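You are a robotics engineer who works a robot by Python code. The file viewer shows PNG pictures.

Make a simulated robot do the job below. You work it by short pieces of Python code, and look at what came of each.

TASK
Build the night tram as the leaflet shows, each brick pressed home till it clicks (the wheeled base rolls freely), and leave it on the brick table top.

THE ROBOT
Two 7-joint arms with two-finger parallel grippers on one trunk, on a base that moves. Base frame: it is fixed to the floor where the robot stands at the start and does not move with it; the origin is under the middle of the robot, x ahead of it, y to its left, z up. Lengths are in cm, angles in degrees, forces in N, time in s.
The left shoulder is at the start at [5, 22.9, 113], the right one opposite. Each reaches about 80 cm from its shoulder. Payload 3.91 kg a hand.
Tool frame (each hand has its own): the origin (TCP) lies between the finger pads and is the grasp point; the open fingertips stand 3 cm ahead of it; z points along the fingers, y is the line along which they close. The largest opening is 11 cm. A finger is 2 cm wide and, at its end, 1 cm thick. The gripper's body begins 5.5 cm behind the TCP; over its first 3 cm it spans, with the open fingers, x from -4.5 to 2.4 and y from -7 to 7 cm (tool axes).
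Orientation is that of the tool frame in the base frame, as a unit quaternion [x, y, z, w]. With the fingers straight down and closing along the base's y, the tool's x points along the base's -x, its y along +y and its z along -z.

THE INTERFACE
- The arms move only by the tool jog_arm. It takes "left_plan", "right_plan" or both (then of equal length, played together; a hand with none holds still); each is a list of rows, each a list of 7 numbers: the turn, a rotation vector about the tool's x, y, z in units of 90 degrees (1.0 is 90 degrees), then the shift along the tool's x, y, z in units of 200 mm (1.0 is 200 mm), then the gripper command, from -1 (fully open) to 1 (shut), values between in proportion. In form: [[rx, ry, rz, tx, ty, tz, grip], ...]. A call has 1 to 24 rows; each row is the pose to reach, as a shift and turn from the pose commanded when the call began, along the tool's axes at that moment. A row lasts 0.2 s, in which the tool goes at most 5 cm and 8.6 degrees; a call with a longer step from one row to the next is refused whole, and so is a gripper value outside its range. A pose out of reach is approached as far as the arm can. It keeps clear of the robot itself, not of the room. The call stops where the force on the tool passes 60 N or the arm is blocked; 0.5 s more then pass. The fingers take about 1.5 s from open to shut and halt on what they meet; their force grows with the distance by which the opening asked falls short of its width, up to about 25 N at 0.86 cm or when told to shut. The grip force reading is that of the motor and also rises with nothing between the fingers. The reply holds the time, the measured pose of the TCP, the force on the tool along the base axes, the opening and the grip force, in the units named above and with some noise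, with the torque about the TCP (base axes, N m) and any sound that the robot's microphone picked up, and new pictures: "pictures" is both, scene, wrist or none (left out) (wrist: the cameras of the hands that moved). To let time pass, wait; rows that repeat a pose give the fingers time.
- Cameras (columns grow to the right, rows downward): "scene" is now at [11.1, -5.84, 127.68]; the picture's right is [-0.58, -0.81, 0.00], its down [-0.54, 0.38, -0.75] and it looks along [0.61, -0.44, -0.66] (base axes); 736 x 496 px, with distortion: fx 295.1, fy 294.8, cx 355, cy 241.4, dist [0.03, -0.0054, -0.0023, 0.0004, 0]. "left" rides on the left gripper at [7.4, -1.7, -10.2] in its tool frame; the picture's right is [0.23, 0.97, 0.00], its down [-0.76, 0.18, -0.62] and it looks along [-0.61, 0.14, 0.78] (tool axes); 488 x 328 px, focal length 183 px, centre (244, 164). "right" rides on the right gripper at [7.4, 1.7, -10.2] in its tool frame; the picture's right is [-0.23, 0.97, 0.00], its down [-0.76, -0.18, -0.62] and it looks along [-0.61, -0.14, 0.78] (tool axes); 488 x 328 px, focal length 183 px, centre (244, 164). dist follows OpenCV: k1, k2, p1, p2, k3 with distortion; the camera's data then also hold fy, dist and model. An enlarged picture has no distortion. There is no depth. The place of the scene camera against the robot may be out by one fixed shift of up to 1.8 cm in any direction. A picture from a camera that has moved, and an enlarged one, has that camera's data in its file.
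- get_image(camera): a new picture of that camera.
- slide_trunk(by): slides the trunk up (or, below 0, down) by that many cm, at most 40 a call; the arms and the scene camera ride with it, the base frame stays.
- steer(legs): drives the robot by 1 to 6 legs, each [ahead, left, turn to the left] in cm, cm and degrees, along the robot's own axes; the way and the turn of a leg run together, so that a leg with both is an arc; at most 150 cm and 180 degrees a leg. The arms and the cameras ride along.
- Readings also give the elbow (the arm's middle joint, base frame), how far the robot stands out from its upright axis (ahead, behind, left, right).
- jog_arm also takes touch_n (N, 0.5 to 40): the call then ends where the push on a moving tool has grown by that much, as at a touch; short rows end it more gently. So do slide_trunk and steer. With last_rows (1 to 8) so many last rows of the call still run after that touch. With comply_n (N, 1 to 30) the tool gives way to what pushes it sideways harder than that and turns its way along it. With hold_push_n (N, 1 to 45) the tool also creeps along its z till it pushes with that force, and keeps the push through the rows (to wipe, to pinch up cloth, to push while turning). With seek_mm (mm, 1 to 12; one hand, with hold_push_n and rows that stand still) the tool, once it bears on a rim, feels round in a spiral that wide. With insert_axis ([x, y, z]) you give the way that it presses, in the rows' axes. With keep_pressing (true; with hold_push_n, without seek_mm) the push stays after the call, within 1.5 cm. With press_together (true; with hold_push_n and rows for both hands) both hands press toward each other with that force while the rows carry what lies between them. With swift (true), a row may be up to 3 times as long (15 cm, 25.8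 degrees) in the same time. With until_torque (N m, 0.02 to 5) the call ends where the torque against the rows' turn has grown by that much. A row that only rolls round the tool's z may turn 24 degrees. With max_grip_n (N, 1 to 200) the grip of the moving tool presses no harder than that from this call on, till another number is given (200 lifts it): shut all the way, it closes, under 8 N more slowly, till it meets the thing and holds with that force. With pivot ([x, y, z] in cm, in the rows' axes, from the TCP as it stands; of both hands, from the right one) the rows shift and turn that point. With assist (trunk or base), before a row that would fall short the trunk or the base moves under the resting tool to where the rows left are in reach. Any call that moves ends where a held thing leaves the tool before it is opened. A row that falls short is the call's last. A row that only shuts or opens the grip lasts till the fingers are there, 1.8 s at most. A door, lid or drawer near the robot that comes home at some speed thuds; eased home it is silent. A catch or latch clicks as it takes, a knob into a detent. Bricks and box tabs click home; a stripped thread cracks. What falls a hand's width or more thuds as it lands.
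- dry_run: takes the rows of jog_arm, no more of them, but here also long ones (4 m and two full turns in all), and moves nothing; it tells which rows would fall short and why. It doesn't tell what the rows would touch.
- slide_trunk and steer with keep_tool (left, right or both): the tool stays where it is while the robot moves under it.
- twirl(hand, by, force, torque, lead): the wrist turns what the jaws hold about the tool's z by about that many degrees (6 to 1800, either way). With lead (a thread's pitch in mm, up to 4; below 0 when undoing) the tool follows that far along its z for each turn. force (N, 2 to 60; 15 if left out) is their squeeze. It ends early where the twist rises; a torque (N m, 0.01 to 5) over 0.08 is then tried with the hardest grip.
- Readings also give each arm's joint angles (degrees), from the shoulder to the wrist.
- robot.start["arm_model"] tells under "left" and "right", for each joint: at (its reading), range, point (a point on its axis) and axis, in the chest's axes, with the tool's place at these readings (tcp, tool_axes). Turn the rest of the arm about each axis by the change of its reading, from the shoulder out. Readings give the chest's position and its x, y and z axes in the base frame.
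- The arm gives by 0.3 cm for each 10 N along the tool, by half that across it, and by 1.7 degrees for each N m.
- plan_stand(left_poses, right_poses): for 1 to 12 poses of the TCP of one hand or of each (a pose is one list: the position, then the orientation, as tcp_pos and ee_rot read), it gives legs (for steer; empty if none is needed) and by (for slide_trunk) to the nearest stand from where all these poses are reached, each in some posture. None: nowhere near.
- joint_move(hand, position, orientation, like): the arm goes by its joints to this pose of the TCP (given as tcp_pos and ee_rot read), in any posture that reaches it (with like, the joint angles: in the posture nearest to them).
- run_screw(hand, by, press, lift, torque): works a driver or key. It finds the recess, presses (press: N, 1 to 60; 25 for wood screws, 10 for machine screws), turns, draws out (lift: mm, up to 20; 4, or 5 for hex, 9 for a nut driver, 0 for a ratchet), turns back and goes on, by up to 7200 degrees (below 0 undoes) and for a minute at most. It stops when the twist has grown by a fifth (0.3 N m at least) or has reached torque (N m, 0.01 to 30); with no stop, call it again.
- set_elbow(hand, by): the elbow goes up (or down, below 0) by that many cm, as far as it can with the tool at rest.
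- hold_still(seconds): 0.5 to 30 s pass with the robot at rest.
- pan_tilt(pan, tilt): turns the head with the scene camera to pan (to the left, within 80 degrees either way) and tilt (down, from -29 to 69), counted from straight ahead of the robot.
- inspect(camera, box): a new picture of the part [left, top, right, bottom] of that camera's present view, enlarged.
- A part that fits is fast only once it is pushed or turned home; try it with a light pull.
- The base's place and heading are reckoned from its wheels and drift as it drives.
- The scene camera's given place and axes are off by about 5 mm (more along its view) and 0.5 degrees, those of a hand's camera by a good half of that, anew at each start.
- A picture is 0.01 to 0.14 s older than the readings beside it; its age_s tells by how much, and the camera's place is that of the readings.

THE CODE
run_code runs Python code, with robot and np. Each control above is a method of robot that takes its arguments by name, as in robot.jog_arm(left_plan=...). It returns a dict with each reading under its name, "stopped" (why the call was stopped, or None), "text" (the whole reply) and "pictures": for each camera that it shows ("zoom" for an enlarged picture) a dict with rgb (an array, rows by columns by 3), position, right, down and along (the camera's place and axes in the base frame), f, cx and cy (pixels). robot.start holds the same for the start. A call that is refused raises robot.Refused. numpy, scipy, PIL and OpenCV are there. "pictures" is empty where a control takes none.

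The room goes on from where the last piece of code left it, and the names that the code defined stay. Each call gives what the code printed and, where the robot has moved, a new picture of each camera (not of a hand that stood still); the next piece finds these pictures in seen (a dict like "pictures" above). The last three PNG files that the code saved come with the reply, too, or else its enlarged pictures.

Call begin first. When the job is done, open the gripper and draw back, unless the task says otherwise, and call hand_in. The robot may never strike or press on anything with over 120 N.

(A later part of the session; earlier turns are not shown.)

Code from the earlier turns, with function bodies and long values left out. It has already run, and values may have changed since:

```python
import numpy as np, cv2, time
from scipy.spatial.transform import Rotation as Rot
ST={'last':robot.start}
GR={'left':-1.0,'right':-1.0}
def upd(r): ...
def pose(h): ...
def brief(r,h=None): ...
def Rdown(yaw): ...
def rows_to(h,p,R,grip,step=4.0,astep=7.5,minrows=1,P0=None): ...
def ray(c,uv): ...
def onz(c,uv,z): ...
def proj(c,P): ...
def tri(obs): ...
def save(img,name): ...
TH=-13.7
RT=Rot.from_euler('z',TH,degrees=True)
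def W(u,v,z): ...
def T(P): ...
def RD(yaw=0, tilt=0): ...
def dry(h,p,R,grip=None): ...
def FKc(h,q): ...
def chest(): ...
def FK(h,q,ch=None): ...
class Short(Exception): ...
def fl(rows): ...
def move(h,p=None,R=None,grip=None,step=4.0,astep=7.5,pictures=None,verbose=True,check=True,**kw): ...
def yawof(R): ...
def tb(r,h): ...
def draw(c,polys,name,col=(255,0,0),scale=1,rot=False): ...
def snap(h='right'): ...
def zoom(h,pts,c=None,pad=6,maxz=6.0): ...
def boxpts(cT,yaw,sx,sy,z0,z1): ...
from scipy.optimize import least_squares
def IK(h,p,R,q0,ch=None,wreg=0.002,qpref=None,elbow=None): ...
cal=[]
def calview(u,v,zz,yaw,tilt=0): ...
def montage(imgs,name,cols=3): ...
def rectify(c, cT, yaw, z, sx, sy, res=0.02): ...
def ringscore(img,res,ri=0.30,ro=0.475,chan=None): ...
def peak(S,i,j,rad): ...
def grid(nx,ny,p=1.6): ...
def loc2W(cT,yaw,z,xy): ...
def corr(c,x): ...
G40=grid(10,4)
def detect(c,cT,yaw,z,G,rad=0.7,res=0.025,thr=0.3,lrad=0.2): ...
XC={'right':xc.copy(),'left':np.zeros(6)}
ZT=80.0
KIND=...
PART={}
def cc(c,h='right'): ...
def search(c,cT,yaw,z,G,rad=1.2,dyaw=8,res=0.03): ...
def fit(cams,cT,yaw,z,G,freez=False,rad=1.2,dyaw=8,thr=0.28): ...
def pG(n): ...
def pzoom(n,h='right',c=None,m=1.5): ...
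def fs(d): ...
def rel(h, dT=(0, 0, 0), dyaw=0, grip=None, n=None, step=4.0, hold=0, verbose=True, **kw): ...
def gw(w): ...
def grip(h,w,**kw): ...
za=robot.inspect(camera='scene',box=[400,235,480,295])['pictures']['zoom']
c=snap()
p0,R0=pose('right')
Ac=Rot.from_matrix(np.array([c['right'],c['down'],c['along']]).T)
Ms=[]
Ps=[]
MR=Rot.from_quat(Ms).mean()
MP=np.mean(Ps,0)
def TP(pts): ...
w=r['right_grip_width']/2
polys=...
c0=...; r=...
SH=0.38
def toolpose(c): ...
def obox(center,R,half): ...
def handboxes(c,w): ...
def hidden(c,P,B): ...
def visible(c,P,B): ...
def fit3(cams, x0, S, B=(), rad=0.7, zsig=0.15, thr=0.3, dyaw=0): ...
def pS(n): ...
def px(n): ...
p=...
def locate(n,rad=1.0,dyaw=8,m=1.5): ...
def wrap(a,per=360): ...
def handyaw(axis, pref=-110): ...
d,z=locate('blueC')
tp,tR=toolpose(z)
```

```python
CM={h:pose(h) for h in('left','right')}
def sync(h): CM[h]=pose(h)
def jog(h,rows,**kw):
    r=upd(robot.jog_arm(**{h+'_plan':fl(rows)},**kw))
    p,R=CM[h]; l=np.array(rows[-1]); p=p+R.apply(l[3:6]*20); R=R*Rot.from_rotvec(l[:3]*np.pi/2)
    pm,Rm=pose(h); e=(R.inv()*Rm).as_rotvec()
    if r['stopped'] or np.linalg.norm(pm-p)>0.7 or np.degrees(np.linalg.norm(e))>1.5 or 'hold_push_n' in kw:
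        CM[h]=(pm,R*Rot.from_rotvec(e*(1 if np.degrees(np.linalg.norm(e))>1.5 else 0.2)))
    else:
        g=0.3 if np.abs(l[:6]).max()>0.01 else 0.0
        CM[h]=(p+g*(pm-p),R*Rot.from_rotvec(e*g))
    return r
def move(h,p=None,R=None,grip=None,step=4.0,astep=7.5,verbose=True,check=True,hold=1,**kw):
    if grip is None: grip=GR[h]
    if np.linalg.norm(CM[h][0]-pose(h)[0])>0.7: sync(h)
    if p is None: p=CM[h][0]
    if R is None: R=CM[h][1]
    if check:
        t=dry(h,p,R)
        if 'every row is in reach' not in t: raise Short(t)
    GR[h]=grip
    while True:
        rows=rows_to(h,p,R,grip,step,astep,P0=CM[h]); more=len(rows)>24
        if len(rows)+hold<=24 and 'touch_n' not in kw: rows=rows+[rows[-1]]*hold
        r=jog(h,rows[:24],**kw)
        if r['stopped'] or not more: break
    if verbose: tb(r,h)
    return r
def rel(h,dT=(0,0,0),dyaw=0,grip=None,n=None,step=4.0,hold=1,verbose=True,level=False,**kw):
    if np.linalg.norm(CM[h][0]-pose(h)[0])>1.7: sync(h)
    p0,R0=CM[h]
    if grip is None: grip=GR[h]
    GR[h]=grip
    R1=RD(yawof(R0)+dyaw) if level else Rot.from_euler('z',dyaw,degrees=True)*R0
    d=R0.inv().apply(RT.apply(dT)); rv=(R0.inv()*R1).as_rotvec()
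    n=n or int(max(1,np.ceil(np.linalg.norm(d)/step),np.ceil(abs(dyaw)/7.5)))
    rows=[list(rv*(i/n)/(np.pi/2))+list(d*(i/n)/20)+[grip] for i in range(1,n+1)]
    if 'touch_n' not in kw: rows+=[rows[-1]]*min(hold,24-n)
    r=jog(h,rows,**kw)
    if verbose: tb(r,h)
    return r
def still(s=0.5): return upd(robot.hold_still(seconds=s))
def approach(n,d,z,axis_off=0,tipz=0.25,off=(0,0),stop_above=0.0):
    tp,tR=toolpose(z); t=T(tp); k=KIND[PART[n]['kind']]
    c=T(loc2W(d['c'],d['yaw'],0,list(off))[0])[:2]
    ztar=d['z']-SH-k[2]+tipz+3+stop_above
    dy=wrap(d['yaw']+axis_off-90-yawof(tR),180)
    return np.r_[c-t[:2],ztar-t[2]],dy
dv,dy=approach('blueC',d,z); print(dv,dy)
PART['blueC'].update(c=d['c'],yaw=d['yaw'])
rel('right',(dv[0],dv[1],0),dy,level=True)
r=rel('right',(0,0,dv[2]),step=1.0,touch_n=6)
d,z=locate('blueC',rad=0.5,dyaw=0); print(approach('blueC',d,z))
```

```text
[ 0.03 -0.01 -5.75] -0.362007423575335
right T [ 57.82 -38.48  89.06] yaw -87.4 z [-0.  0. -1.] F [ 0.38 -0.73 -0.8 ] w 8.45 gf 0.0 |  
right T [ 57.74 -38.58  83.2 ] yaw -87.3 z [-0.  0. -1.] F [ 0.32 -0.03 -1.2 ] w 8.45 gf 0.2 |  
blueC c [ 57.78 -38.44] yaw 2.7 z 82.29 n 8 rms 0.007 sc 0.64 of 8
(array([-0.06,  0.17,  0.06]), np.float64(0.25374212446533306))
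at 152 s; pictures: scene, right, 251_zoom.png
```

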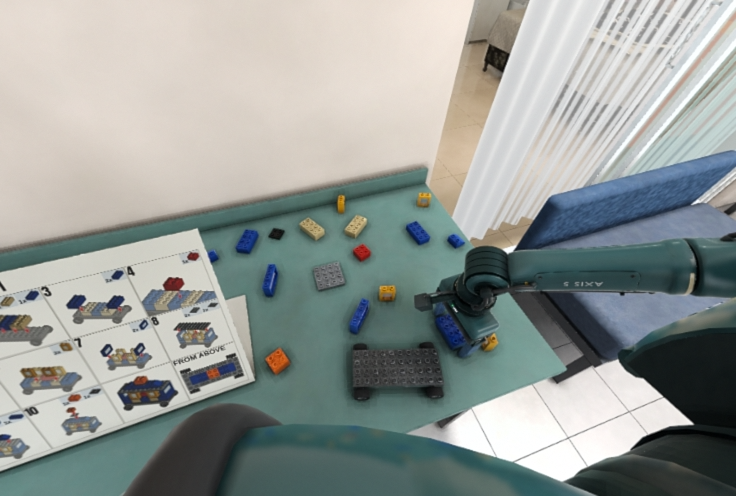

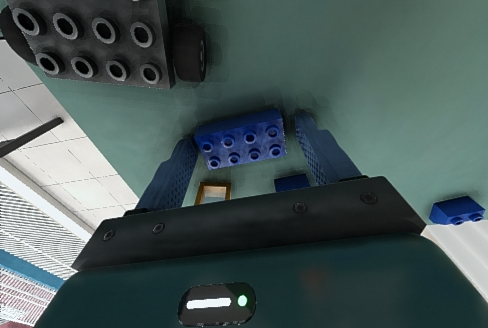

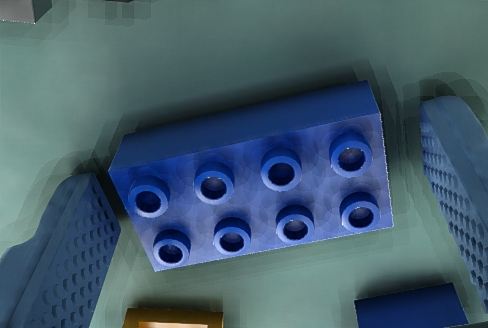

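```python
dv,dy=approach('blueC',d,z)
rel('right',dv,dy,hold=2)
r=grip('right',0,hold=0)
HELD={}
def inhand(n,x0=None,verbose=True,full=True):
    # fit the held part; keep its pose in the tool frame
    w=ST['last']['right_grip_width']; c=cc(snap()); tp,tR=toolpose(c)
    if x0 is None: x0=heldx(c)
    k=KIND[PART[n]['kind']]
    z=cc(zoom('right',boxpts(x0[:2],x0[3],k[0]*1.6+1,k[1]*1.6+1,x0[2]-k[2]-SH,x0[2]),c))
    d=fit3([z],x0,pS(n),handboxes(z,w),rad=0.6,zsig=0.15)
    HELD.update(n=n,p=tR.inv().apply(W(*d['x'][:3])-tp),yaw=wrap(d['yaw']-yawof(tR)))
    if verbose: print('in hand',n,np.round(HELD['p'],3).tolist(),'yaw %.2f'%HELD['yaw'],'n',d['n'],'rms %.3f'%d['rms'],'w',w)
    return d,z
def heldx(c):
    tp,tR=toolpose(c); return np.r_[T(tp+tR.apply(HELD['p'])),yawof(tR)+HELD['yaw']]
d,z=inhand('blueC',d['x'])
r=rel('right',(0,0,7),step=2)
still(); d,z=inhand('blueC')
```

```text
right T [ 57.8  -38.43  83.31] yaw -87.0 z [-0.    0.01 -1.  ] F [ 0.36 -0.22 -1.  ] w 8.45 gf 0.0 |  
right T [ 57.81 -38.44  83.31] yaw -87.0 z [-0.    0.01 -1.  ] F [ 0.14 -0.58  0.  ] w 6.29 gf 24.8 |  
in hand blueC [-0.012, -0.026, 0.956] yaw 89.68 n 8 rms 0.009 w 6.29
right T [ 57.78 -38.47  90.55] yaw -87.0 z [-0.    0.01 -1.  ] F [-0.44  0.1  -0.4 ] w 6.29 gf 25.2 |  
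in hand blueC [-0.01, -0.026, 0.958] yaw 89.56 n 8 rms 0.008 w 6.29
at 156 s; pictures: scene, right, 256_zoom.png, 260_zoom.png
```

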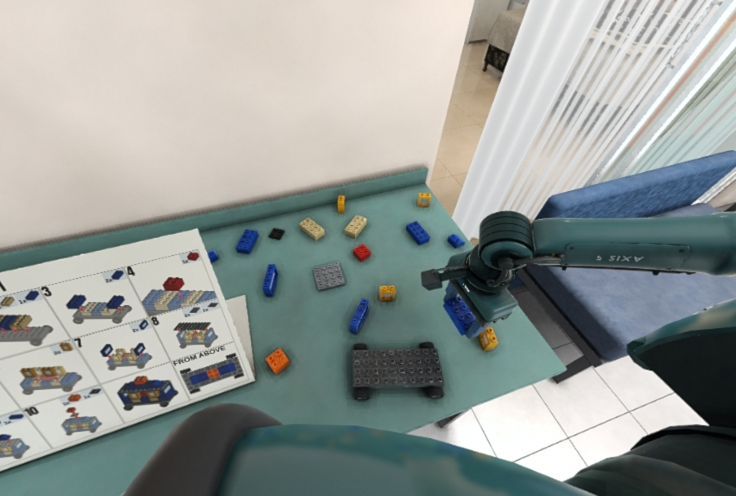

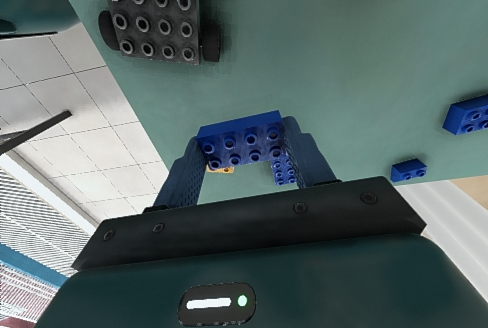

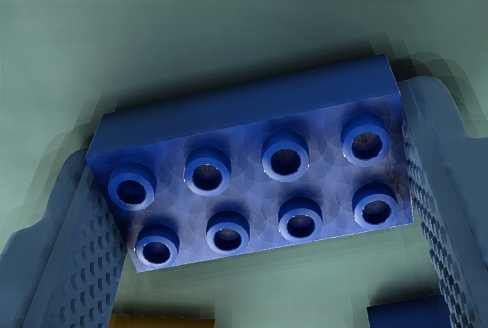

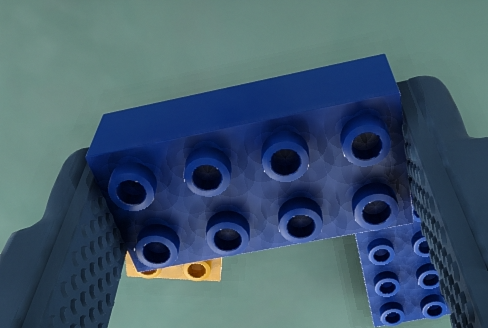

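```python
TRAM=dict(x=np.array([54.03,-24.78,83.30,73.86]),parts=[])
# slot: (x, y of the stud-grid centre, z of the underside, angle of the part's long axis in the tram frame)
def foot(kind,slot):
    k=KIND[kind]; nx,ny=(k[0],k[1]) if slot[3]%180==0 else (k[1],k[0]); cx,cy=slot[:2]
    if kind=='slope': nx,ny=2,2; cx=cx+np.sign(cx)*0.8
    return cx,cy,nx*0.8,ny*0.8,slot[2],slot[2]+k[2]
def tramS():
    S=[np.c_[G40,np.full(40,SH)]]
    for kind,s in TRAM['parts']:
        k=KIND[kind]; G=grid(k[0],k[1]) if s[3]%180==0 else grid(k[1],k[0])
        S.append(np.c_[G+np.array(s[:2]),np.full(len(G),s[2]+k[2]+SH)])
    S=np.concatenate(S); ok=np.ones(len(S),bool)
    for kind,s in TRAM['parts']:
        cx,cy,hx,hy,z0,z1=foot(kind,s); ok&=~((np.abs(S[:,0]-cx)<hx)&(np.abs(S[:,1]-cy)<hy)&(S[:,2]>z0)&(S[:,2]<z1))
    return S[ok]
def tramboxes(x=None):
    x=TRAM['x'] if x is None else x; R=Rot.from_euler('z',TH+x[3],degrees=True); B=[]
    for kind,s in TRAM['parts']:
        cx,cy,hx,hy,z0,z1=foot(kind,s); B.append(obox(loc2W(x[:2],x[3],x[2],[cx,cy,(z0+z1)/2])[0],R,[hx,hy,(z1-z0)/2]))
    return B
def heldbox(c):
    x=heldx(c); kind=PART[HELD['n']]['kind']; k=KIND[kind]; hy=k[1]*0.8 if kind!='slope' else 2.4
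    return obox(W(x[0],x[1],x[2]-(k[2]+SH)/2),Rot.from_euler('z',TH+x[3],degrees=True),[k[0]*0.8,hy,(k[2]+SH)/2])
def tramfit(rad=0.7,held=True,verbose=True,nmax=24,dyaw=0,near=None):
    c0=snap(); c=cc(c0); x=TRAM['x']; S=tramS()
    B=handboxes(c,ST['last']['right_grip_width'])+tramboxes()+([heldbox(c)] if held else [])
    P=loc2W(x[:2],x[3],x[2],S); ok=visible(c,P,B); Pv=P[ok]
    tp=toolpose(c)[0] if near is None else near
    Pv=Pv[np.argsort(np.linalg.norm((Pv-tp)*[1,1,1.5],axis=1))[:nmax]]
    z=cc(zoom('right',Pv,c,pad=14))
    d=fit3([z],x,S,B,rad=rad,zsig=0.15,dyaw=dyaw)
    if verbose: print('tram',np.round(d['x'],2).tolist(),'n %d/%d rms %.3f med %.3f sc %.2f'%(d['n'],visible(z,P,B).sum(),d['rms'],d['med'],d['sc']))
    TRAM['x']=d['x'].copy(); TRAM['z']=z; TRAM['d']=d
    return d,z
def slotx(kind,slot,x=None):
    x=TRAM['x'] if x is None else x
    return np.r_[T(loc2W(x[:2],x[3],x[2],[slot[0],slot[1],slot[2]+KIND[kind][2]+SH])[0]),x[3]+slot[3]]
def perr(slot,**kw):
    d,z=tramfit(**kw); kind=PART[HELD['n']]['kind']
    e=slotx(kind,slot)-heldx(z); e[3]=wrap(e[3],90 if KIND[kind][0]==KIND[kind][1] else 180)
    print('   target - held',np.round(e,3).tolist()); return e
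def hover(slot,gap,pref=-110,**kw):
    kind=PART[HELD['n']]['kind']; t=slotx(kind,slot)
    per=90 if KIND[kind][0]==KIND[kind][1] else 180
    yw=pref+wrap(t[3]-HELD['yaw']-pref,per); R=RD(yw)
    return move('right',W(t[0],t[1],t[2]+gap)-R.apply(HELD['p']),R,**kw)
slot=(0,0,0,90)
hover(slot,3.0); still()
e=perr(slot); print(ST['last']['right_joint angles'])
```

```text
right T [ 54.02 -24.81  89.65] yaw -105.6 z [ 0. -0. -1.] F [1.24 0.82 0.2 ] w 6.29 gf 24.6 |  
tram [54.12, -24.72, 83.34, 73.91] n 24/20 rms 0.009 med 0.010 sc 0.64
   target - held [-0.093, -0.031, -3.13, -0.238]
[47.4, 49.4, -84.4, 131.9, -128.5, 88.1, 7.4]
at 158 s; pictures: scene, right, 266_zoom.png
```

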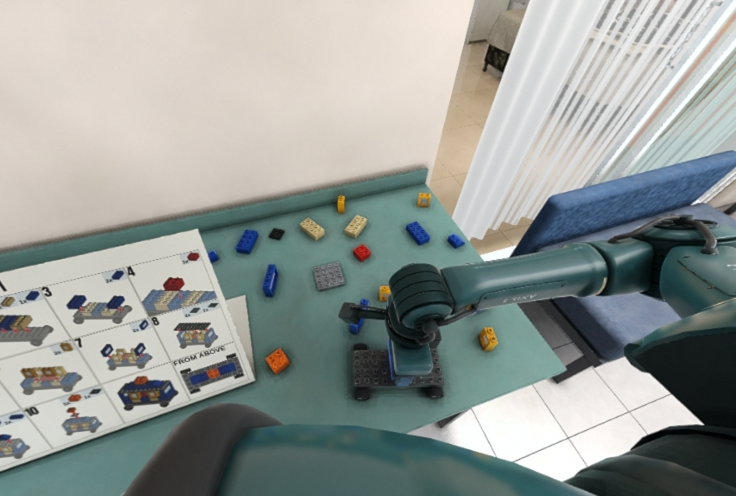

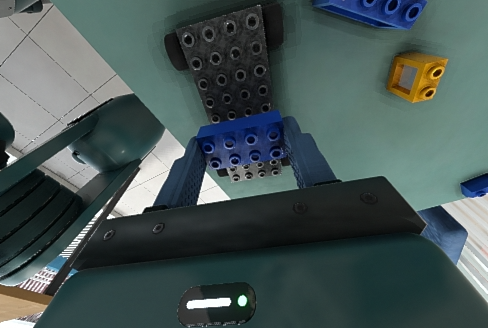

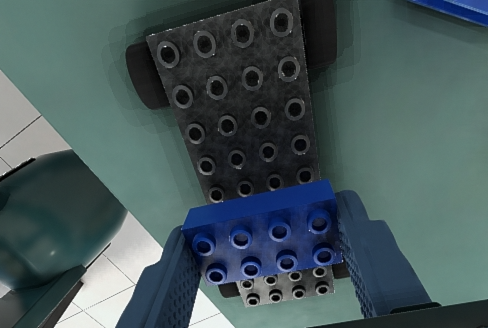

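```python
def servo(slot,gap=0.7,tol=0.03,it=5,**kw):
    for i in range(it):
        e=perr(slot,**kw)
        if abs(e[0])>1.2 or abs(e[1])>1.2 or abs(e[3])>5: raise Exception('large error')
        if np.hypot(e[0],e[1])<tol and abs(e[3])<0.25 and abs(e[2]+gap)<0.12: return e
        rel('right',(e[0],e[1],e[2]+gap),e[3],step=1.0,hold=2,verbose=False)
    return perr(slot,**kw)
e=servo(slot); tb(ST['last'],'right')
```

```text
tram [54.13, -24.71, 83.34, 73.96] n 24/24 rms 0.009 med 0.009 sc 0.64
   target - held [-0.09, -0.027, -3.131, -0.192]
tram [54.03, -24.76, 83.28, 73.91] n 20/20 rms 0.011 med 0.013 sc 0.62
   target - held [0.088, 0.054, -0.674, 0.238]
tram [53.99, -24.66, 83.29, 73.83] n 20/24 rms 0.013 med 0.011 sc 0.61
   target - held [-0.039, -0.02, -0.678, 0.264]
tram [54.01, -24.81, 83.19, 73.89] n 20/20 rms 0.010 med 0.013 sc 0.62
   target - held [-0.044, -0.017, -0.677, -0.227]
tram [53.99, -24.72, 83.12, 73.92] n 20/20 rms 0.010 med 0.011 sc 0.62
   target - held [0.126, -0.007, -0.744, -0.215]
tram [53.97, -24.76, 83.31, 73.93] n 20/20 rms 0.011 med 0.012 sc 0.62
   target - held [0.027, 0.018, -0.741, 0.291]
right T [ 53.98 -24.85  87.21] yaw -105.9 z [ 0. -0. -1.] F [ 0.09 -1.21  0.  ] w 6.29 gf 24.8 |
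at 161 s; pictures: scene, right, 278_zoom.png, 281_zoom.png, 284_zoom.png
```

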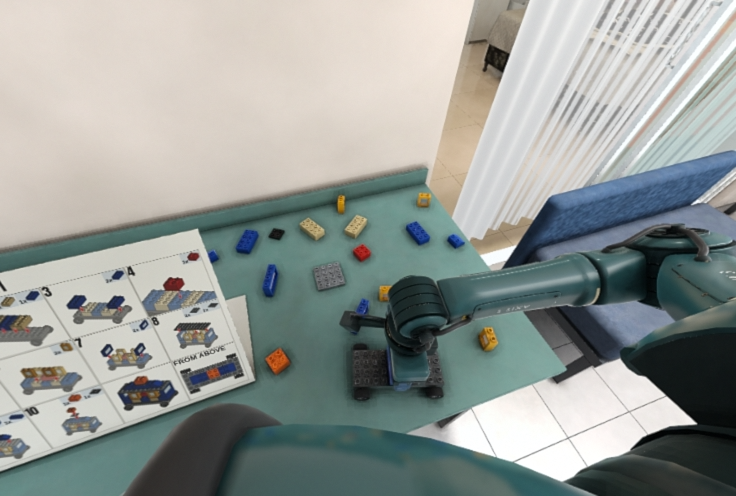

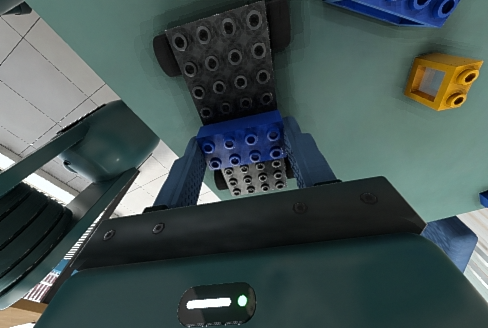

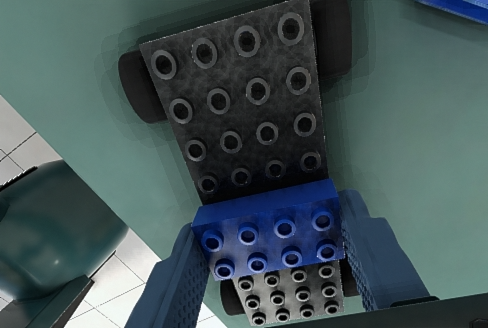

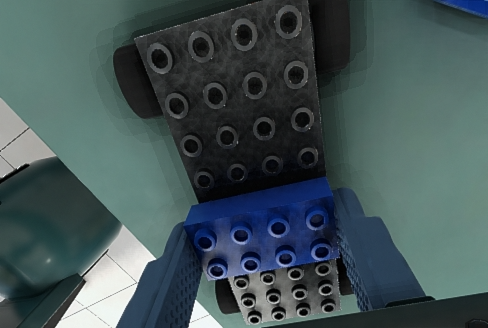

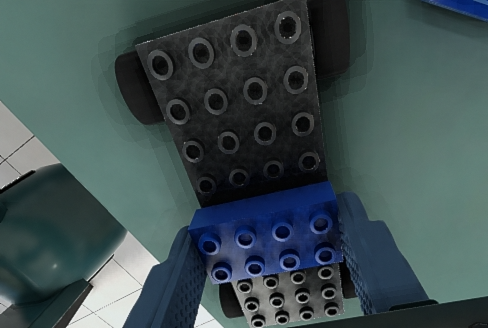

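```python
r=rel('right',(0,0,-0.9),n=12,touch_n=4)
e=perr(slot)
```

```text
right T [ 53.87 -24.73  87.01] yaw -105.9 z [ 0. -0. -1.] F [-0.36 -0.19  0.6 ] w 6.29 gf 24.8 | stopped in row 8 (right hand): the force on the tool changed by as much as was asked; the commanded pose now lies on the row's line, as far along as the tool got stopped in row 8 (right hand): the force on the tool changed by as much as was asked; the commanded pose now lies on the row's line, as far along as the tool got
tram [54.06, -24.78, 83.21, 73.77] n 24/24 rms 0.012 med 0.014 sc 0.61
   target - held [0.007, -0.009, -0.33, 0.104]
at 163 s; pictures: scene, right, 288_zoom.png
```

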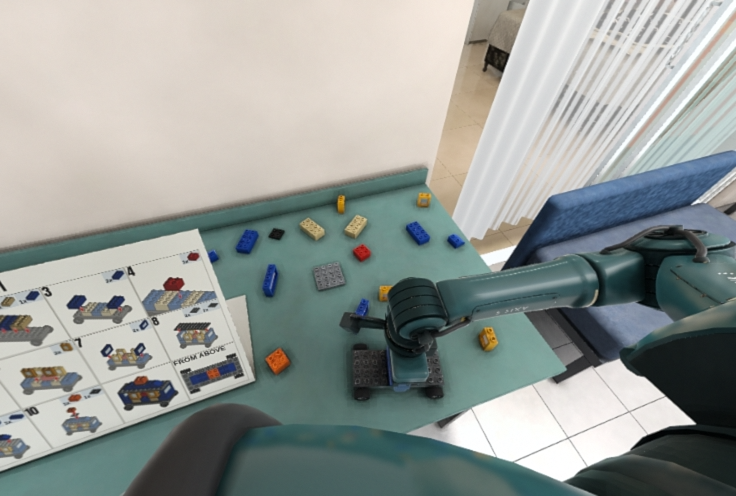

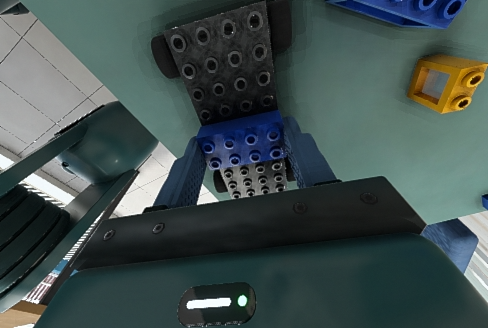

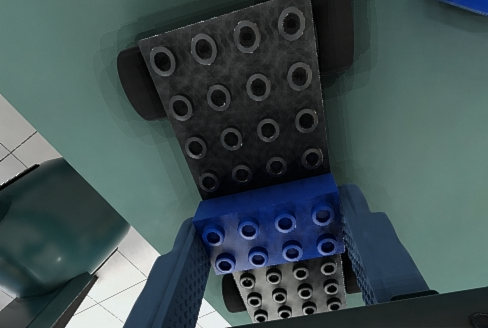

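```python
def push(F,n=8,h='right',**kw):
    r=jog(h,[[0,0,0,0,0,0,GR[h]]]*n,hold_push_n=F,**kw); tb(r,h); return r
r=push(20); print(r['text'])
d,z=inhand('blueC'); e=perr(slot)
```

```text
right T [ 54.08 -24.63  86.66] yaw -105.9 z [ 0.01  0.   -1.  ] F [-0.95 -0.75 21.1 ] w 6.29 gf 24.8 |  
time: 165.2
left_tcp_pos: [55.03, 17.37, 117.0]
left_ee_rot: [-0.398, 0.918, 0.0, 0.001]
left_contact_force: [0.5, -0.4, 0.6]
left_mean force: [-0.08, -0.05, -0.05]
left_wrist_torque: [0.02, 0.01, 0.01]
left_grip_width: 11.0
left_finger_force: 0.1
left_joint angles: [112.9, 104.9, -82.8, 137.3, -71.6, 113.8, -83.6]
left_elbow: [36.22, 36.78, 123.21]
right_tcp_pos: [46.71, -36.74, 86.66]
right_ee_rot: [0.864, 0.503, 0.003, 0.001]
right_contact_force: [-1.1, -0.5, 21.1]
right_mean force: [-0.59, 0.33, 18.15]
right_wrist_torque: [0.03, 0.04, -0.01]
right_grip_width: 6.29
right_finger_force: 24.8
right_joint angles: [44.4, 48.5, -86.1, 128.2, -132.7, 84.6, 6.7]
right_elbow: [33.66, -63.98, 109.83]
right joints allow a turn about the tool's z of: [200.0, -210.0]
trunk travel left (down, up): [-47.4, 2.9]
robot x, y, heading: [24.09, -15.12, -13.4]
stands out: [32.9, 29.5, 59.6, 50.8]
chest position: [24.15, -15.2, 125.37]
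chest axes: [[0.9723, -0.2339, 0.001], [0.2339, 0.9723, -0.0005], [-0.0008, 0.0007, 1.0]]
head pan, tilt: [-18.0, 50.0]
in hand blueC [-0.002, -0.024, 0.944] yaw 89.51 n 8 rms 0.010 w 6.29
tram [54.01, -24.55, 83.27, 73.78] n 24/24 rms 0.012 med 0.012 sc 0.62
   target - held [0.012, -0.004, -0.278, 0.135]
at 165 s; pictures: scene, 292_zoom.png, 294_zoom.png
```

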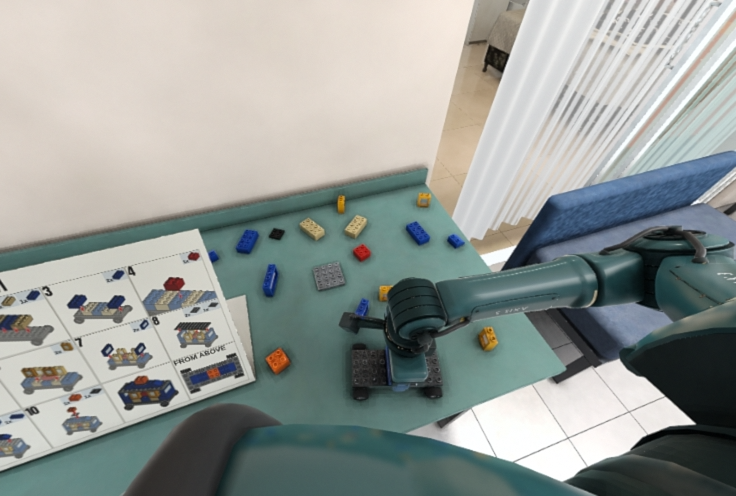

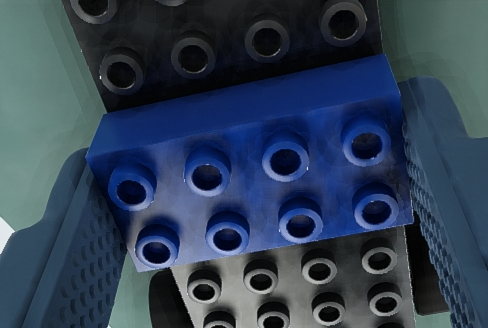

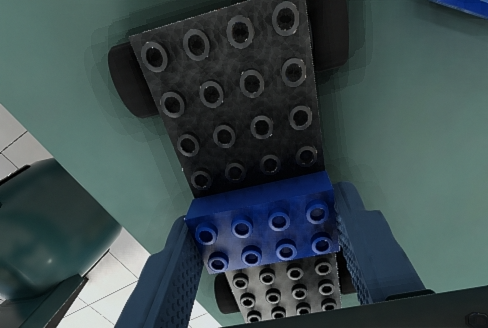

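```python
r=push(32)
d,z=inhand('blueC'); e=perr(slot)
```

```text
right T [ 54.05 -24.42  86.3 ] yaw -106.0 z [ 0.  0. -1.] F [-1.58 -0.28 32.  ] w 6.29 gf 25.1 |  heard: click
in hand blueC [0.007, -0.016, 0.639] yaw 89.89 n 8 rms 0.010 w 6.29
tram [54.01, -24.6, 83.34, 73.77] n 24/24 rms 0.012 med 0.014 sc 0.63
   target - held [-0.007, -0.001, -0.003, -0.084]
at 167 s; pictures: scene, right, 298_zoom.png, 300_zoom.png
```

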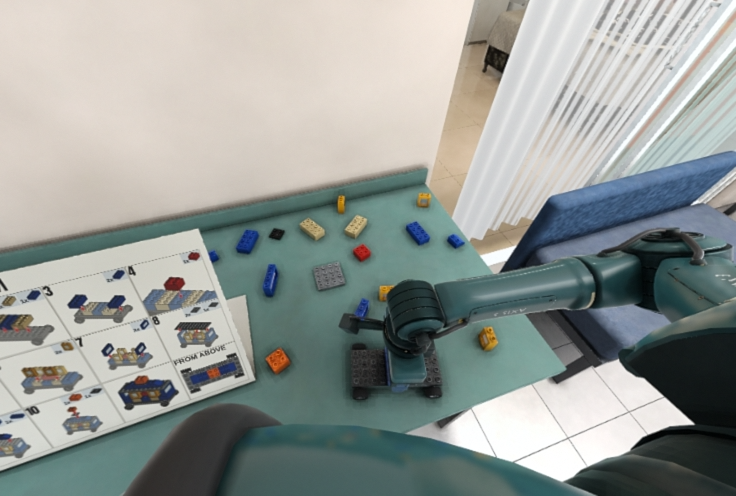

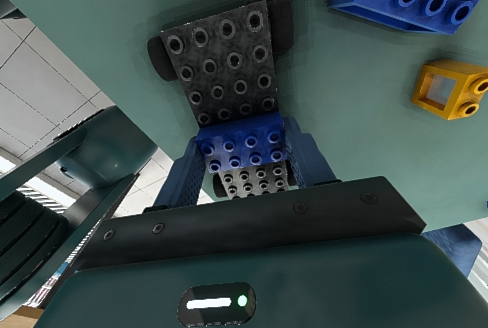

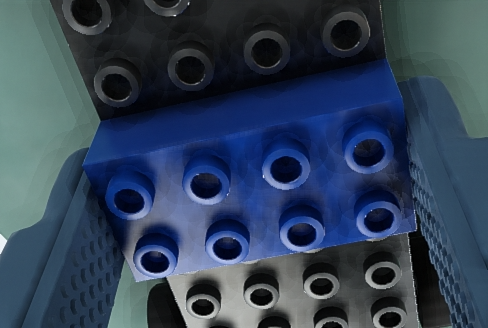

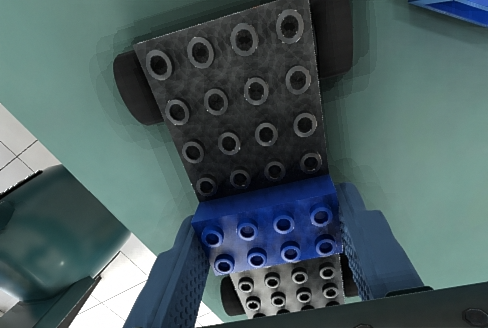

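```python
r=still(); tb(r,'right')
sync('right')
r=grip('right',8.0,hold=0)
r=rel('right',(0,0,5),step=1.5)
TRAM['parts'].append(('b24',slot)); PART['blueC']['done']=True
still(); d,z=tramfit(held=False,nmax=40)
```

```text
right T [ 54.05 -24.42  86.3 ] yaw -106.0 z [ 0.  0. -1.] F [-1.21  0.73 31.6 ] w 6.29 gf 24.5 |  
right T [ 54.1  -24.6   86.21] yaw -106.0 z [ 0.    0.01 -1.  ] F [ 0.05  0.22 -0.5 ] w 7.98 gf 0.1 |  
right T [ 54.07 -24.69  89.91] yaw -106.0 z [ 0.  0. -1.] F [ 1.33  0.02 -1.  ] w 7.98 gf 0.0 |  
tram [54.11, -24.45, 83.25, 73.82] n 36/36 rms 0.009 med 0.010 sc 0.60
at 171 s; pictures: scene, right, 307_zoom.png
```

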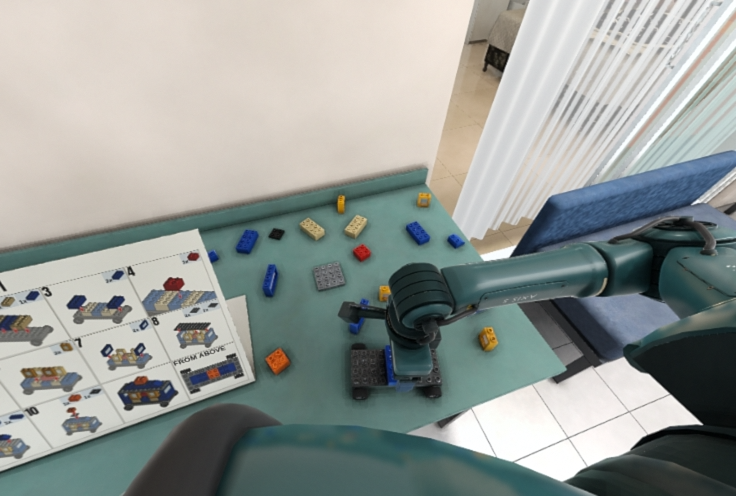

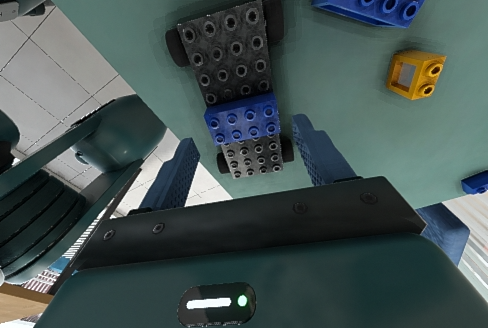

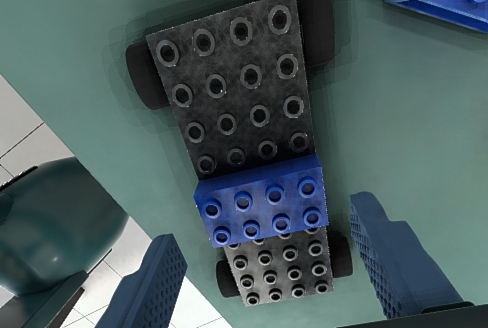

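```python
tb(ST['last'],'right'); print(T(CM['right'][0]),T(chest()[0]))
sync('right')
move('right',W(60,-26,95),RD(-106))
r=upd(robot.slide_trunk(by=-12,keep_tool='right')); tb(r,'right'); print(T(chest()[0]),r['right_joint angles'],T(r['left_tcp_pos']))
```

```text
right T [ 54.07 -24.69  89.94] yaw -106.0 z [ 0.  0. -1.] F [0.37 0.6  0.6 ] w 7.98 gf 0.0 |  
[ 54.07 -24.69  89.91] [ 27.06  -9.08 125.46]
right T [ 60.01 -26.05  94.94] yaw -106.0 z [ 0.  0. -1.] F [-0.8  -0.09 -0.8 ] w 7.98 gf 0.0 |  
right T [ 60.03 -26.07  95.06] yaw -106.1 z [ 0. -0. -1.] F [-0.36  0.63  0.8 ] w 7.98 gf 0.1 |  
[ 27.19  -9.03 113.6 ] [68.6, 49.3, -65.7, 132.1, -95.5, 104.9, 5.4] [ 49.54  29.92 105.11]
at 174 s; pictures: scene, right, left
```

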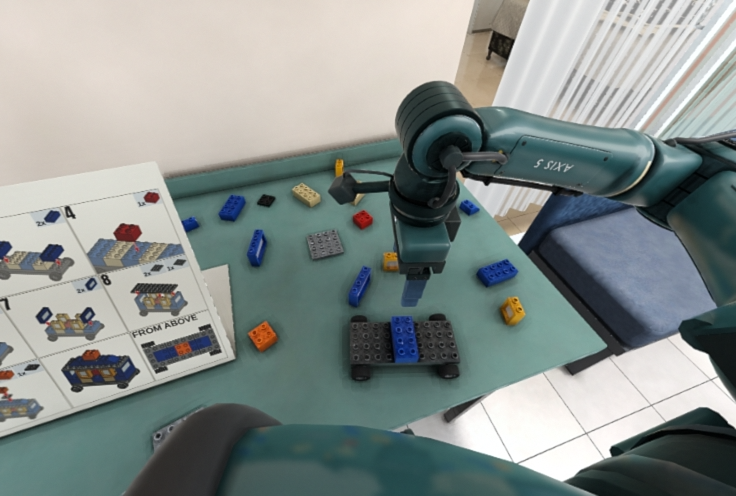

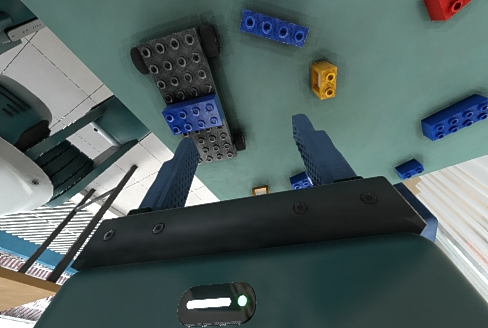

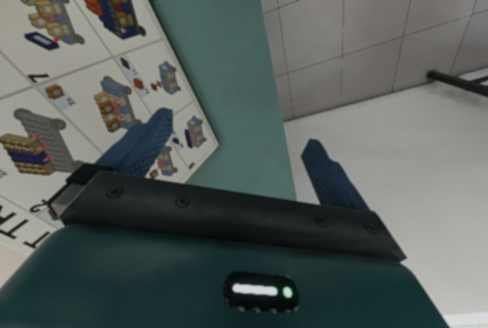

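```python
for n in ['tanB','tanA','blueB','yB']:
    p=PART[n]; yw=handyaw(p['yaw'],-90)
    for zz in (89,83.2): print(n,p['c'],yw,zz,dry('right',W(*p['c'],zz),RD(yw))[:200])
```

```text
tanB [ 90.94 -29.16] -137.0 89 every row is in reach
tanB [ 90.94 -29.16] -137.0 83.2 every row is in reach
tanA [ 93.92 -17.92] -63.0 89 right hand would fall short: row 1 (row 1: the arm is stretched; short by 2.6 cm and 3.0 degrees; no clear posture reaches the last pose from here; it does with the base 10.0 cm ahead and 0.0 to the l
tanA [ 93.92 -17.92] -63.0 83.2 right hand would fall short: row 1 (row 1: the arm is stretched; short by 3.3 cm and 4.0 degrees; no clear posture reaches the last pose from here; it does with the base 10.0 cm ahead and 0.0 to the l
blueB [ 83.98 -43.8 ] -80.0 89 every row is in reach
blueB [ 83.98 -43.8 ] -80.0 83.2 every row is in reach
yB [ 94.09 -50.38] -22.0 89 right hand would fall short: row 1 (row 1: joint 4 at its end (1 is at the shoulder); short by 4.2 cm and 8.0 degrees; no clear posture reaches the last pose from here; it does with the base 10.0 cm a
yB [ 94.09 -50.38] -22.0 83.2 right hand would fall short: row 1 (row 1: the arm is stretched; short by 4.9 cm and 9.0 degrees; no clear posture reaches the last pose from here; it does with the base 10.0 cm ahead and 0.0 to the l
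at 174 s; pictures: scene
```

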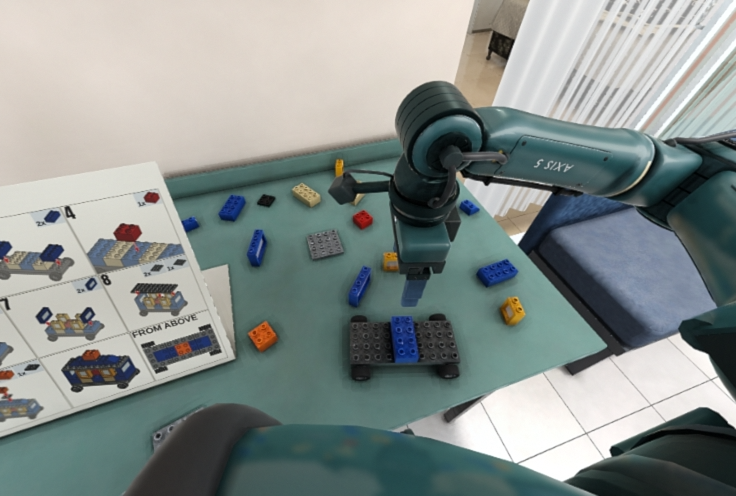

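```python
def pick_hover(n,axis_off=0,pref=-110,extra=2.0,h=6.5):
    p=PART[n]; k=KIND[p['kind']]
    w=(k[0] if axis_off%180==0 else k[1])*1.6
    if p['kind']=='slope': w=3.2
    zt=max(p['z']+h,89)
    r=move('right',W(*p['c'],zt),RD(handyaw(p['yaw']+axis_off,pref)),grip=gw(w+extra))
    still(); d,z=locate(n,rad=1.5,dyaw=10)
    if d and d['n']>=len(pS(n))*0.7: p.update(c=d['c'],yaw=d['yaw'])
    print(ST['last']['right_joint angles'])
    return d,z
def pick_down(n,d,z,axis_off=0,tipz=0.25,off=(0,0),lift=7):
    dv,dy=approach(n,d,z,axis_off,tipz,off)
    assert np.hypot(*dv[:2])<3 and abs(dy)<15
    rel('right',(dv[0],dv[1],0),dy,level=True,verbose=False)
    r=rel('right',(0,0,dv[2]+0.2),step=1.0,touch_n=6)
    if r['stopped']: raise Exception('touched on the way down')
    d,z=locate(n,rad=0.5,dyaw=0); dv,dy=approach(n,d,z,axis_off,tipz,off); print(dv,dy)
    assert np.hypot(*dv[:2])<0.6 and abs(dv[2])<0.7
    rel('right',dv,dy,hold=2,verbose=False)
    r=grip('right',0,hold=0)
    x=d['x'].copy()
    inhand(n,x)
    rel('right',(0,0,lift),step=2); still()
    return inhand(n)
move('right',W(75,-29,94),RD(-125))
d,z=pick_hover('tanB',pref=-137)
```

```text
right T [ 74.94 -29.06  93.84] yaw -124.6 z [-0.   -0.01 -1.  ] F [0.1  0.02 0.5 ] w 7.98 gf 0.0 |  
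right T [ 90.91 -29.1   89.04] yaw -137.0 z [ 0.  0. -1.] F [0.83 0.41 0.2 ] w 8.39 gf 0.0 |  
tanB c [ 91.55 -28.9 ] yaw -47.7 z 82.35 n 8 rms 0.002 sc 0.67 of 8
[79.7, 15.0, -73.4, 37.5, -107.2, 90.3, -21.9]
at 177 s; pictures: scene, right, 328_zoom.png
```

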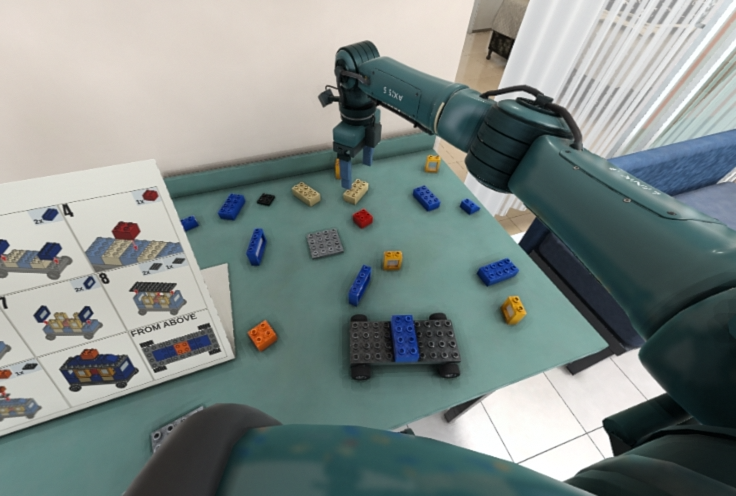

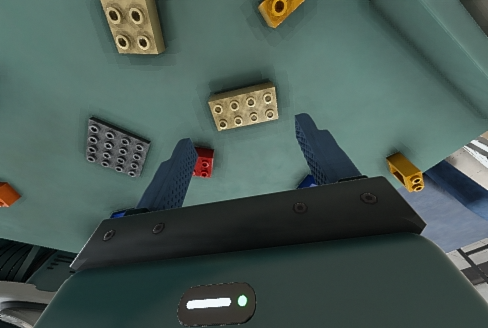

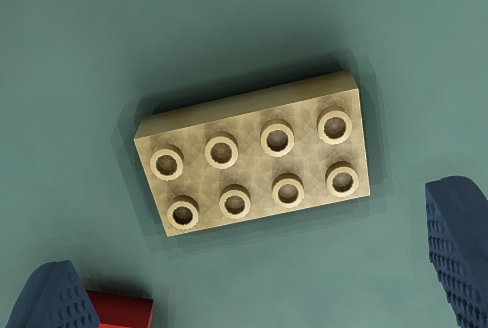

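```python
c=cc(snap())
print('rim foot',[T(onz(c,uv,80)) for uv in [(372,8),(430,80),(470,128)]])
print(dry('right',W(91.55,-28.9,83.2),RD(-137.7)))
d,z=pick_down('tanB',d,z)
```

```text
rim foot [array([103.39, -33.97,  80.  ]), array([102.75, -43.79,  80.  ]), array([102.21, -53.52,  80.  ])]
every row is in reach
right T [ 91.66 -28.96  83.41] yaw -137.3 z [ 0. -0. -1.] F [-0.03 -0.32 -0.7 ] w 8.39 gf 0.1 |  
tanB c [ 91.58 -28.85] yaw -47.7 z 82.32 n 8 rms 0.007 sc 0.62 of 8
[-0.04  0.08 -0.15] -0.36860223282835136
right T [ 91.63 -28.92  83.27] yaw -137.9 z [ 0. -0. -1.] F [-0.31  0.44  0.  ] w 6.29 gf 25.2 |  
in hand tanB [-0.003, -0.016, 0.91] yaw 89.96 n 8 rms 0.008 w 6.29
right T [ 91.5  -28.89  90.18] yaw -137.9 z [-0. -0. -1.] F [ 0.48 -0.29  0.8 ] w 6.29 gf 24.0 |  
in hand tanB [-0.0, -0.017, 0.912] yaw 90.11 n 8 rms 0.009 w 6.29
at 184 s; pictures: scene, right, 335_zoom.png, 339_zoom.png, 343_zoom.png
```

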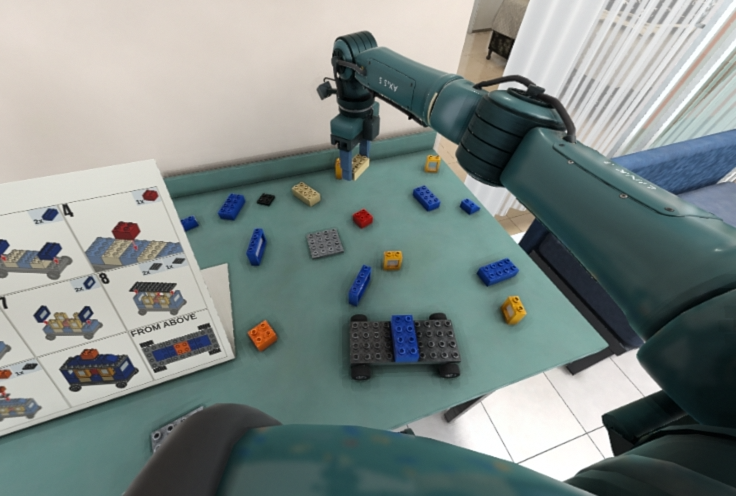

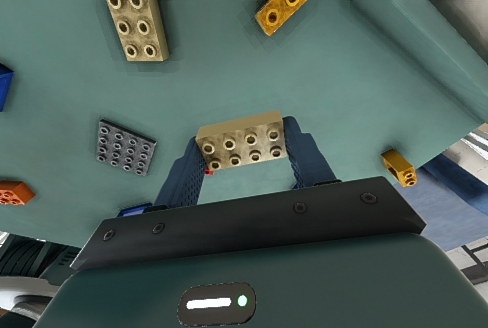

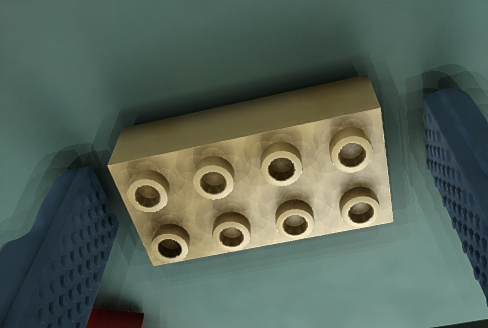

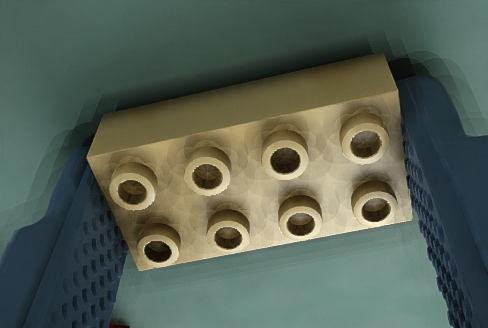

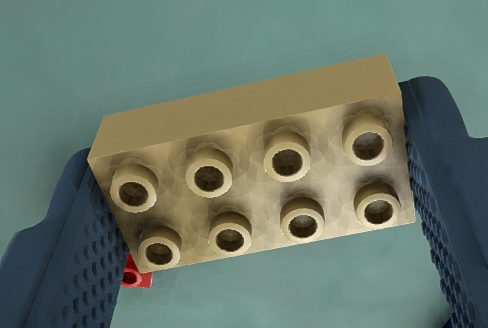

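```python
def trunk_to(z,keep='right'):
    r=upd(robot.slide_trunk(by=float(z-chest()[0][2]),**({'keep_tool':keep} if keep else {}))); sync('right'); sync('left')
    print('trunk',chest()[0][2],r['stopped']); return r
def tdir(dx,dy): a=np.radians(TRAM['x'][3]); return np.array([np.cos(a)*dx-np.sin(a)*dy,np.sin(a)*dx+np.cos(a)*dy])
def servo(slot,gap=0.7,tol=0.06,it=4,bias=(0,0),gain=0.85,**kw):
    for i in range(it+1):
        e=perr(slot,**kw); e[:2]+=tdir(*bias)
        if abs(e[0])>1.2 or abs(e[1])>1.2 or abs(e[3])>5: raise Exception('large error')
        if (np.hypot(e[0],e[1])<tol and abs(e[3])<0.45 and abs(e[2]+gap)<0.15) or i==it: return e
        g=1.0 if abs(e[2]+gap)>0.5 else gain
        if e[2]+gap<-0.5:
            rel('right',(e[0],e[1],0),e[3]*0.7,hold=0,verbose=False)
            r=rel('right',(0,0,e[2]+gap),step=0.5,verbose=False,touch_n=5)
            if r['stopped']: tb(r,'right'); raise Exception('touched early')
        else: rel('right',(e[0]*g,e[1]*g,e[2]+gap),e[3]*0.5 if abs(e[3])>0.3 else 0,step=1.0,hold=2,verbose=False)
def touchdown(slot):
    r=rel('right',(0,0,-0.9),n=12,touch_n=4,verbose=False); print('touch:',bool(r['stopped']))
    return perr(slot)
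move('right',W(70,-29,93),RD(-115))
trunk_to(125)
slot=(-3.2,0,0,90)
hover((-3.35,0,0,90),3.2); still()
servo(slot,bias=(-0.15,0),tol=0.12); servo(slot)
e=touchdown(slot)
```

```text
right T [ 69.79 -29.33  92.71] yaw -115.2 z [ 0.    0.01 -1.  ] F [-0.39 -0.09 -0.1 ] w 6.29 gf 24.3 |  
trunk 124.92 None
right T [ 53.2  -27.72  89.66] yaw -106.3 z [-0.  0. -1.] F [-0.95  0.08  0.2 ] w 6.29 gf 24.8 |  
tram [54.23, -24.55, 83.08, 73.85] n 17/17 rms 0.008 med 0.009 sc 0.68
   target - held [0.144, 0.069, -3.245, 0.072]
tram [54.21, -24.58, 83.19, 73.86] n 16/16 rms 0.009 med 0.008 sc 0.69
   target - held [0.007, 0.487, -0.795, 0.068]
tram [54.12, -24.58, 83.21, 73.83] n 16/16 rms 0.008 med 0.008 sc 0.67
   target - held [-0.012, 0.145, -0.628, 0.061]
tram [54.11, -24.58, 83.21, 73.8] n 16/16 rms 0.008 med 0.008 sc 0.66
   target - held [-0.016, 0.148, -0.629, 0.035]
tram [54.14, -24.47, 83.23, 73.94] n 17/17 rms 0.008 med 0.009 sc 0.70
   target - held [-0.043, 0.04, -0.729, 0.042]
touch: True
tram [54.18, -24.28, 83.24, 73.68] n 21/21 rms 0.013 med 0.012 sc 0.67
   target - held [0.002, 0.011, -0.357, -0.083]
at 196 s; pictures: scene, right, left, 361_zoom.png, 364_zoom.png, 367_zoom.png
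```

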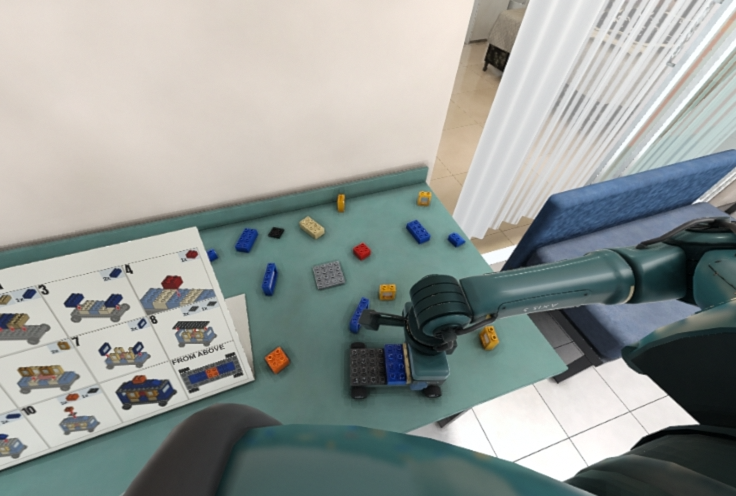

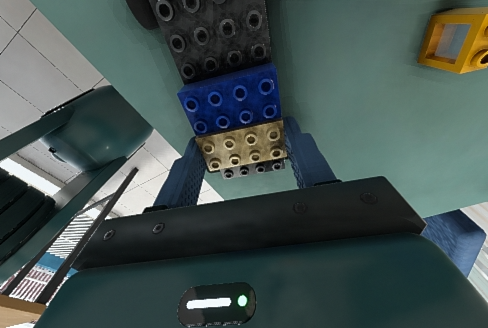

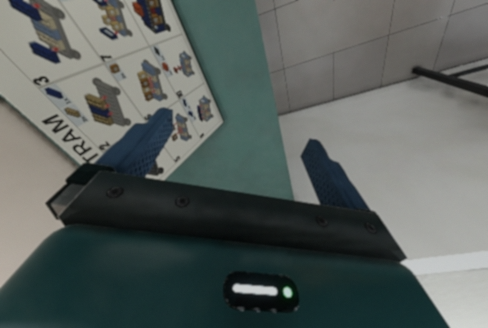

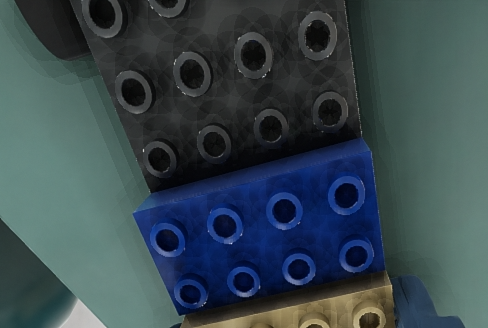

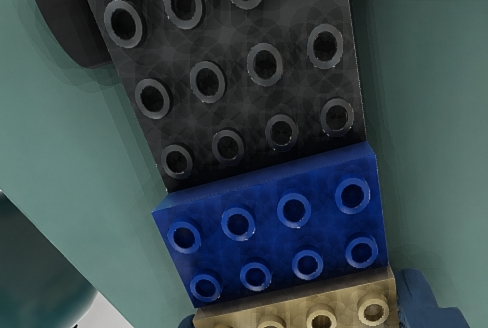

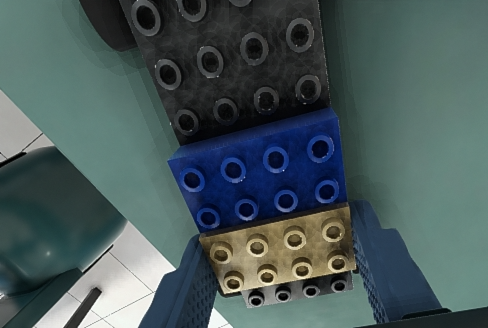

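```python
def unload(h='right'):
    sync(h)
    for i in range(4):
        F=ST['last'][h+'_contact_force'][2]
        if F<4.5: break
        r=rel(h,(0,0,0.028*(F-1.5)),n=2,hold=2,verbose=False); sync(h)
    print('unloaded F',ST['last'][h+'_contact_force'],T(pose(h)[0]))
def press(slot,forces=(30,),n=8):
    nm=HELD['n']; clicked=False
    for F in forces:
        r=push(F,n); clicked|='click' in r['text']
        if clicked: break
    unload()
    inhand(nm); e=perr(slot)
    return clicked,e
def release(slot,extra=1.6,up=5):
    nm=HELD['n']; w=ST['last']['right_grip_width']
    grip('right',w+extra,hold=0,verbose=False)
    r=rel('right',(0,0,up),step=1.25,touch_n=8)
    TRAM['parts'].append((PART[nm]['kind'],slot)); PART[nm]['done']=True
    still(); return tramfit(held=False,nmax=40)
ok,e=press(slot)
if ok and abs(e[2])<0.08: release(slot)
```

```text
right T [ 53.27 -27.21  86.29] yaw -106.1 z [ 0.    0.01 -1.  ] F [-0.63  0.05 28.8 ] w 6.32 gf 24.5 |  heard: click
unloaded F [0.5, 0.2, 1.7] [ 53.35 -27.36  86.28]
in hand tanB [0.012, -0.022, 0.656] yaw 89.90 n 8 rms 0.007 w 6.28
tram [54.27, -24.24, 83.21, 73.53] n 21/21 rms 0.015 med 0.013 sc 0.66
   target - held [-0.001, 0.017, -0.025, -0.052]
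right T [ 53.29 -27.44  91.14] yaw -106.2 z [-0. -0. -1.] F [ 0.34  0.7  -0.5 ] w 7.87 gf 0.0 |  
tram [54.24, -24.35, 83.19, 73.64] n 30/29 rms 0.009 med 0.011 sc 0.63
at 203 s; pictures: scene, right, 373_zoom.png, 375_zoom.png, 380_zoom.png
```

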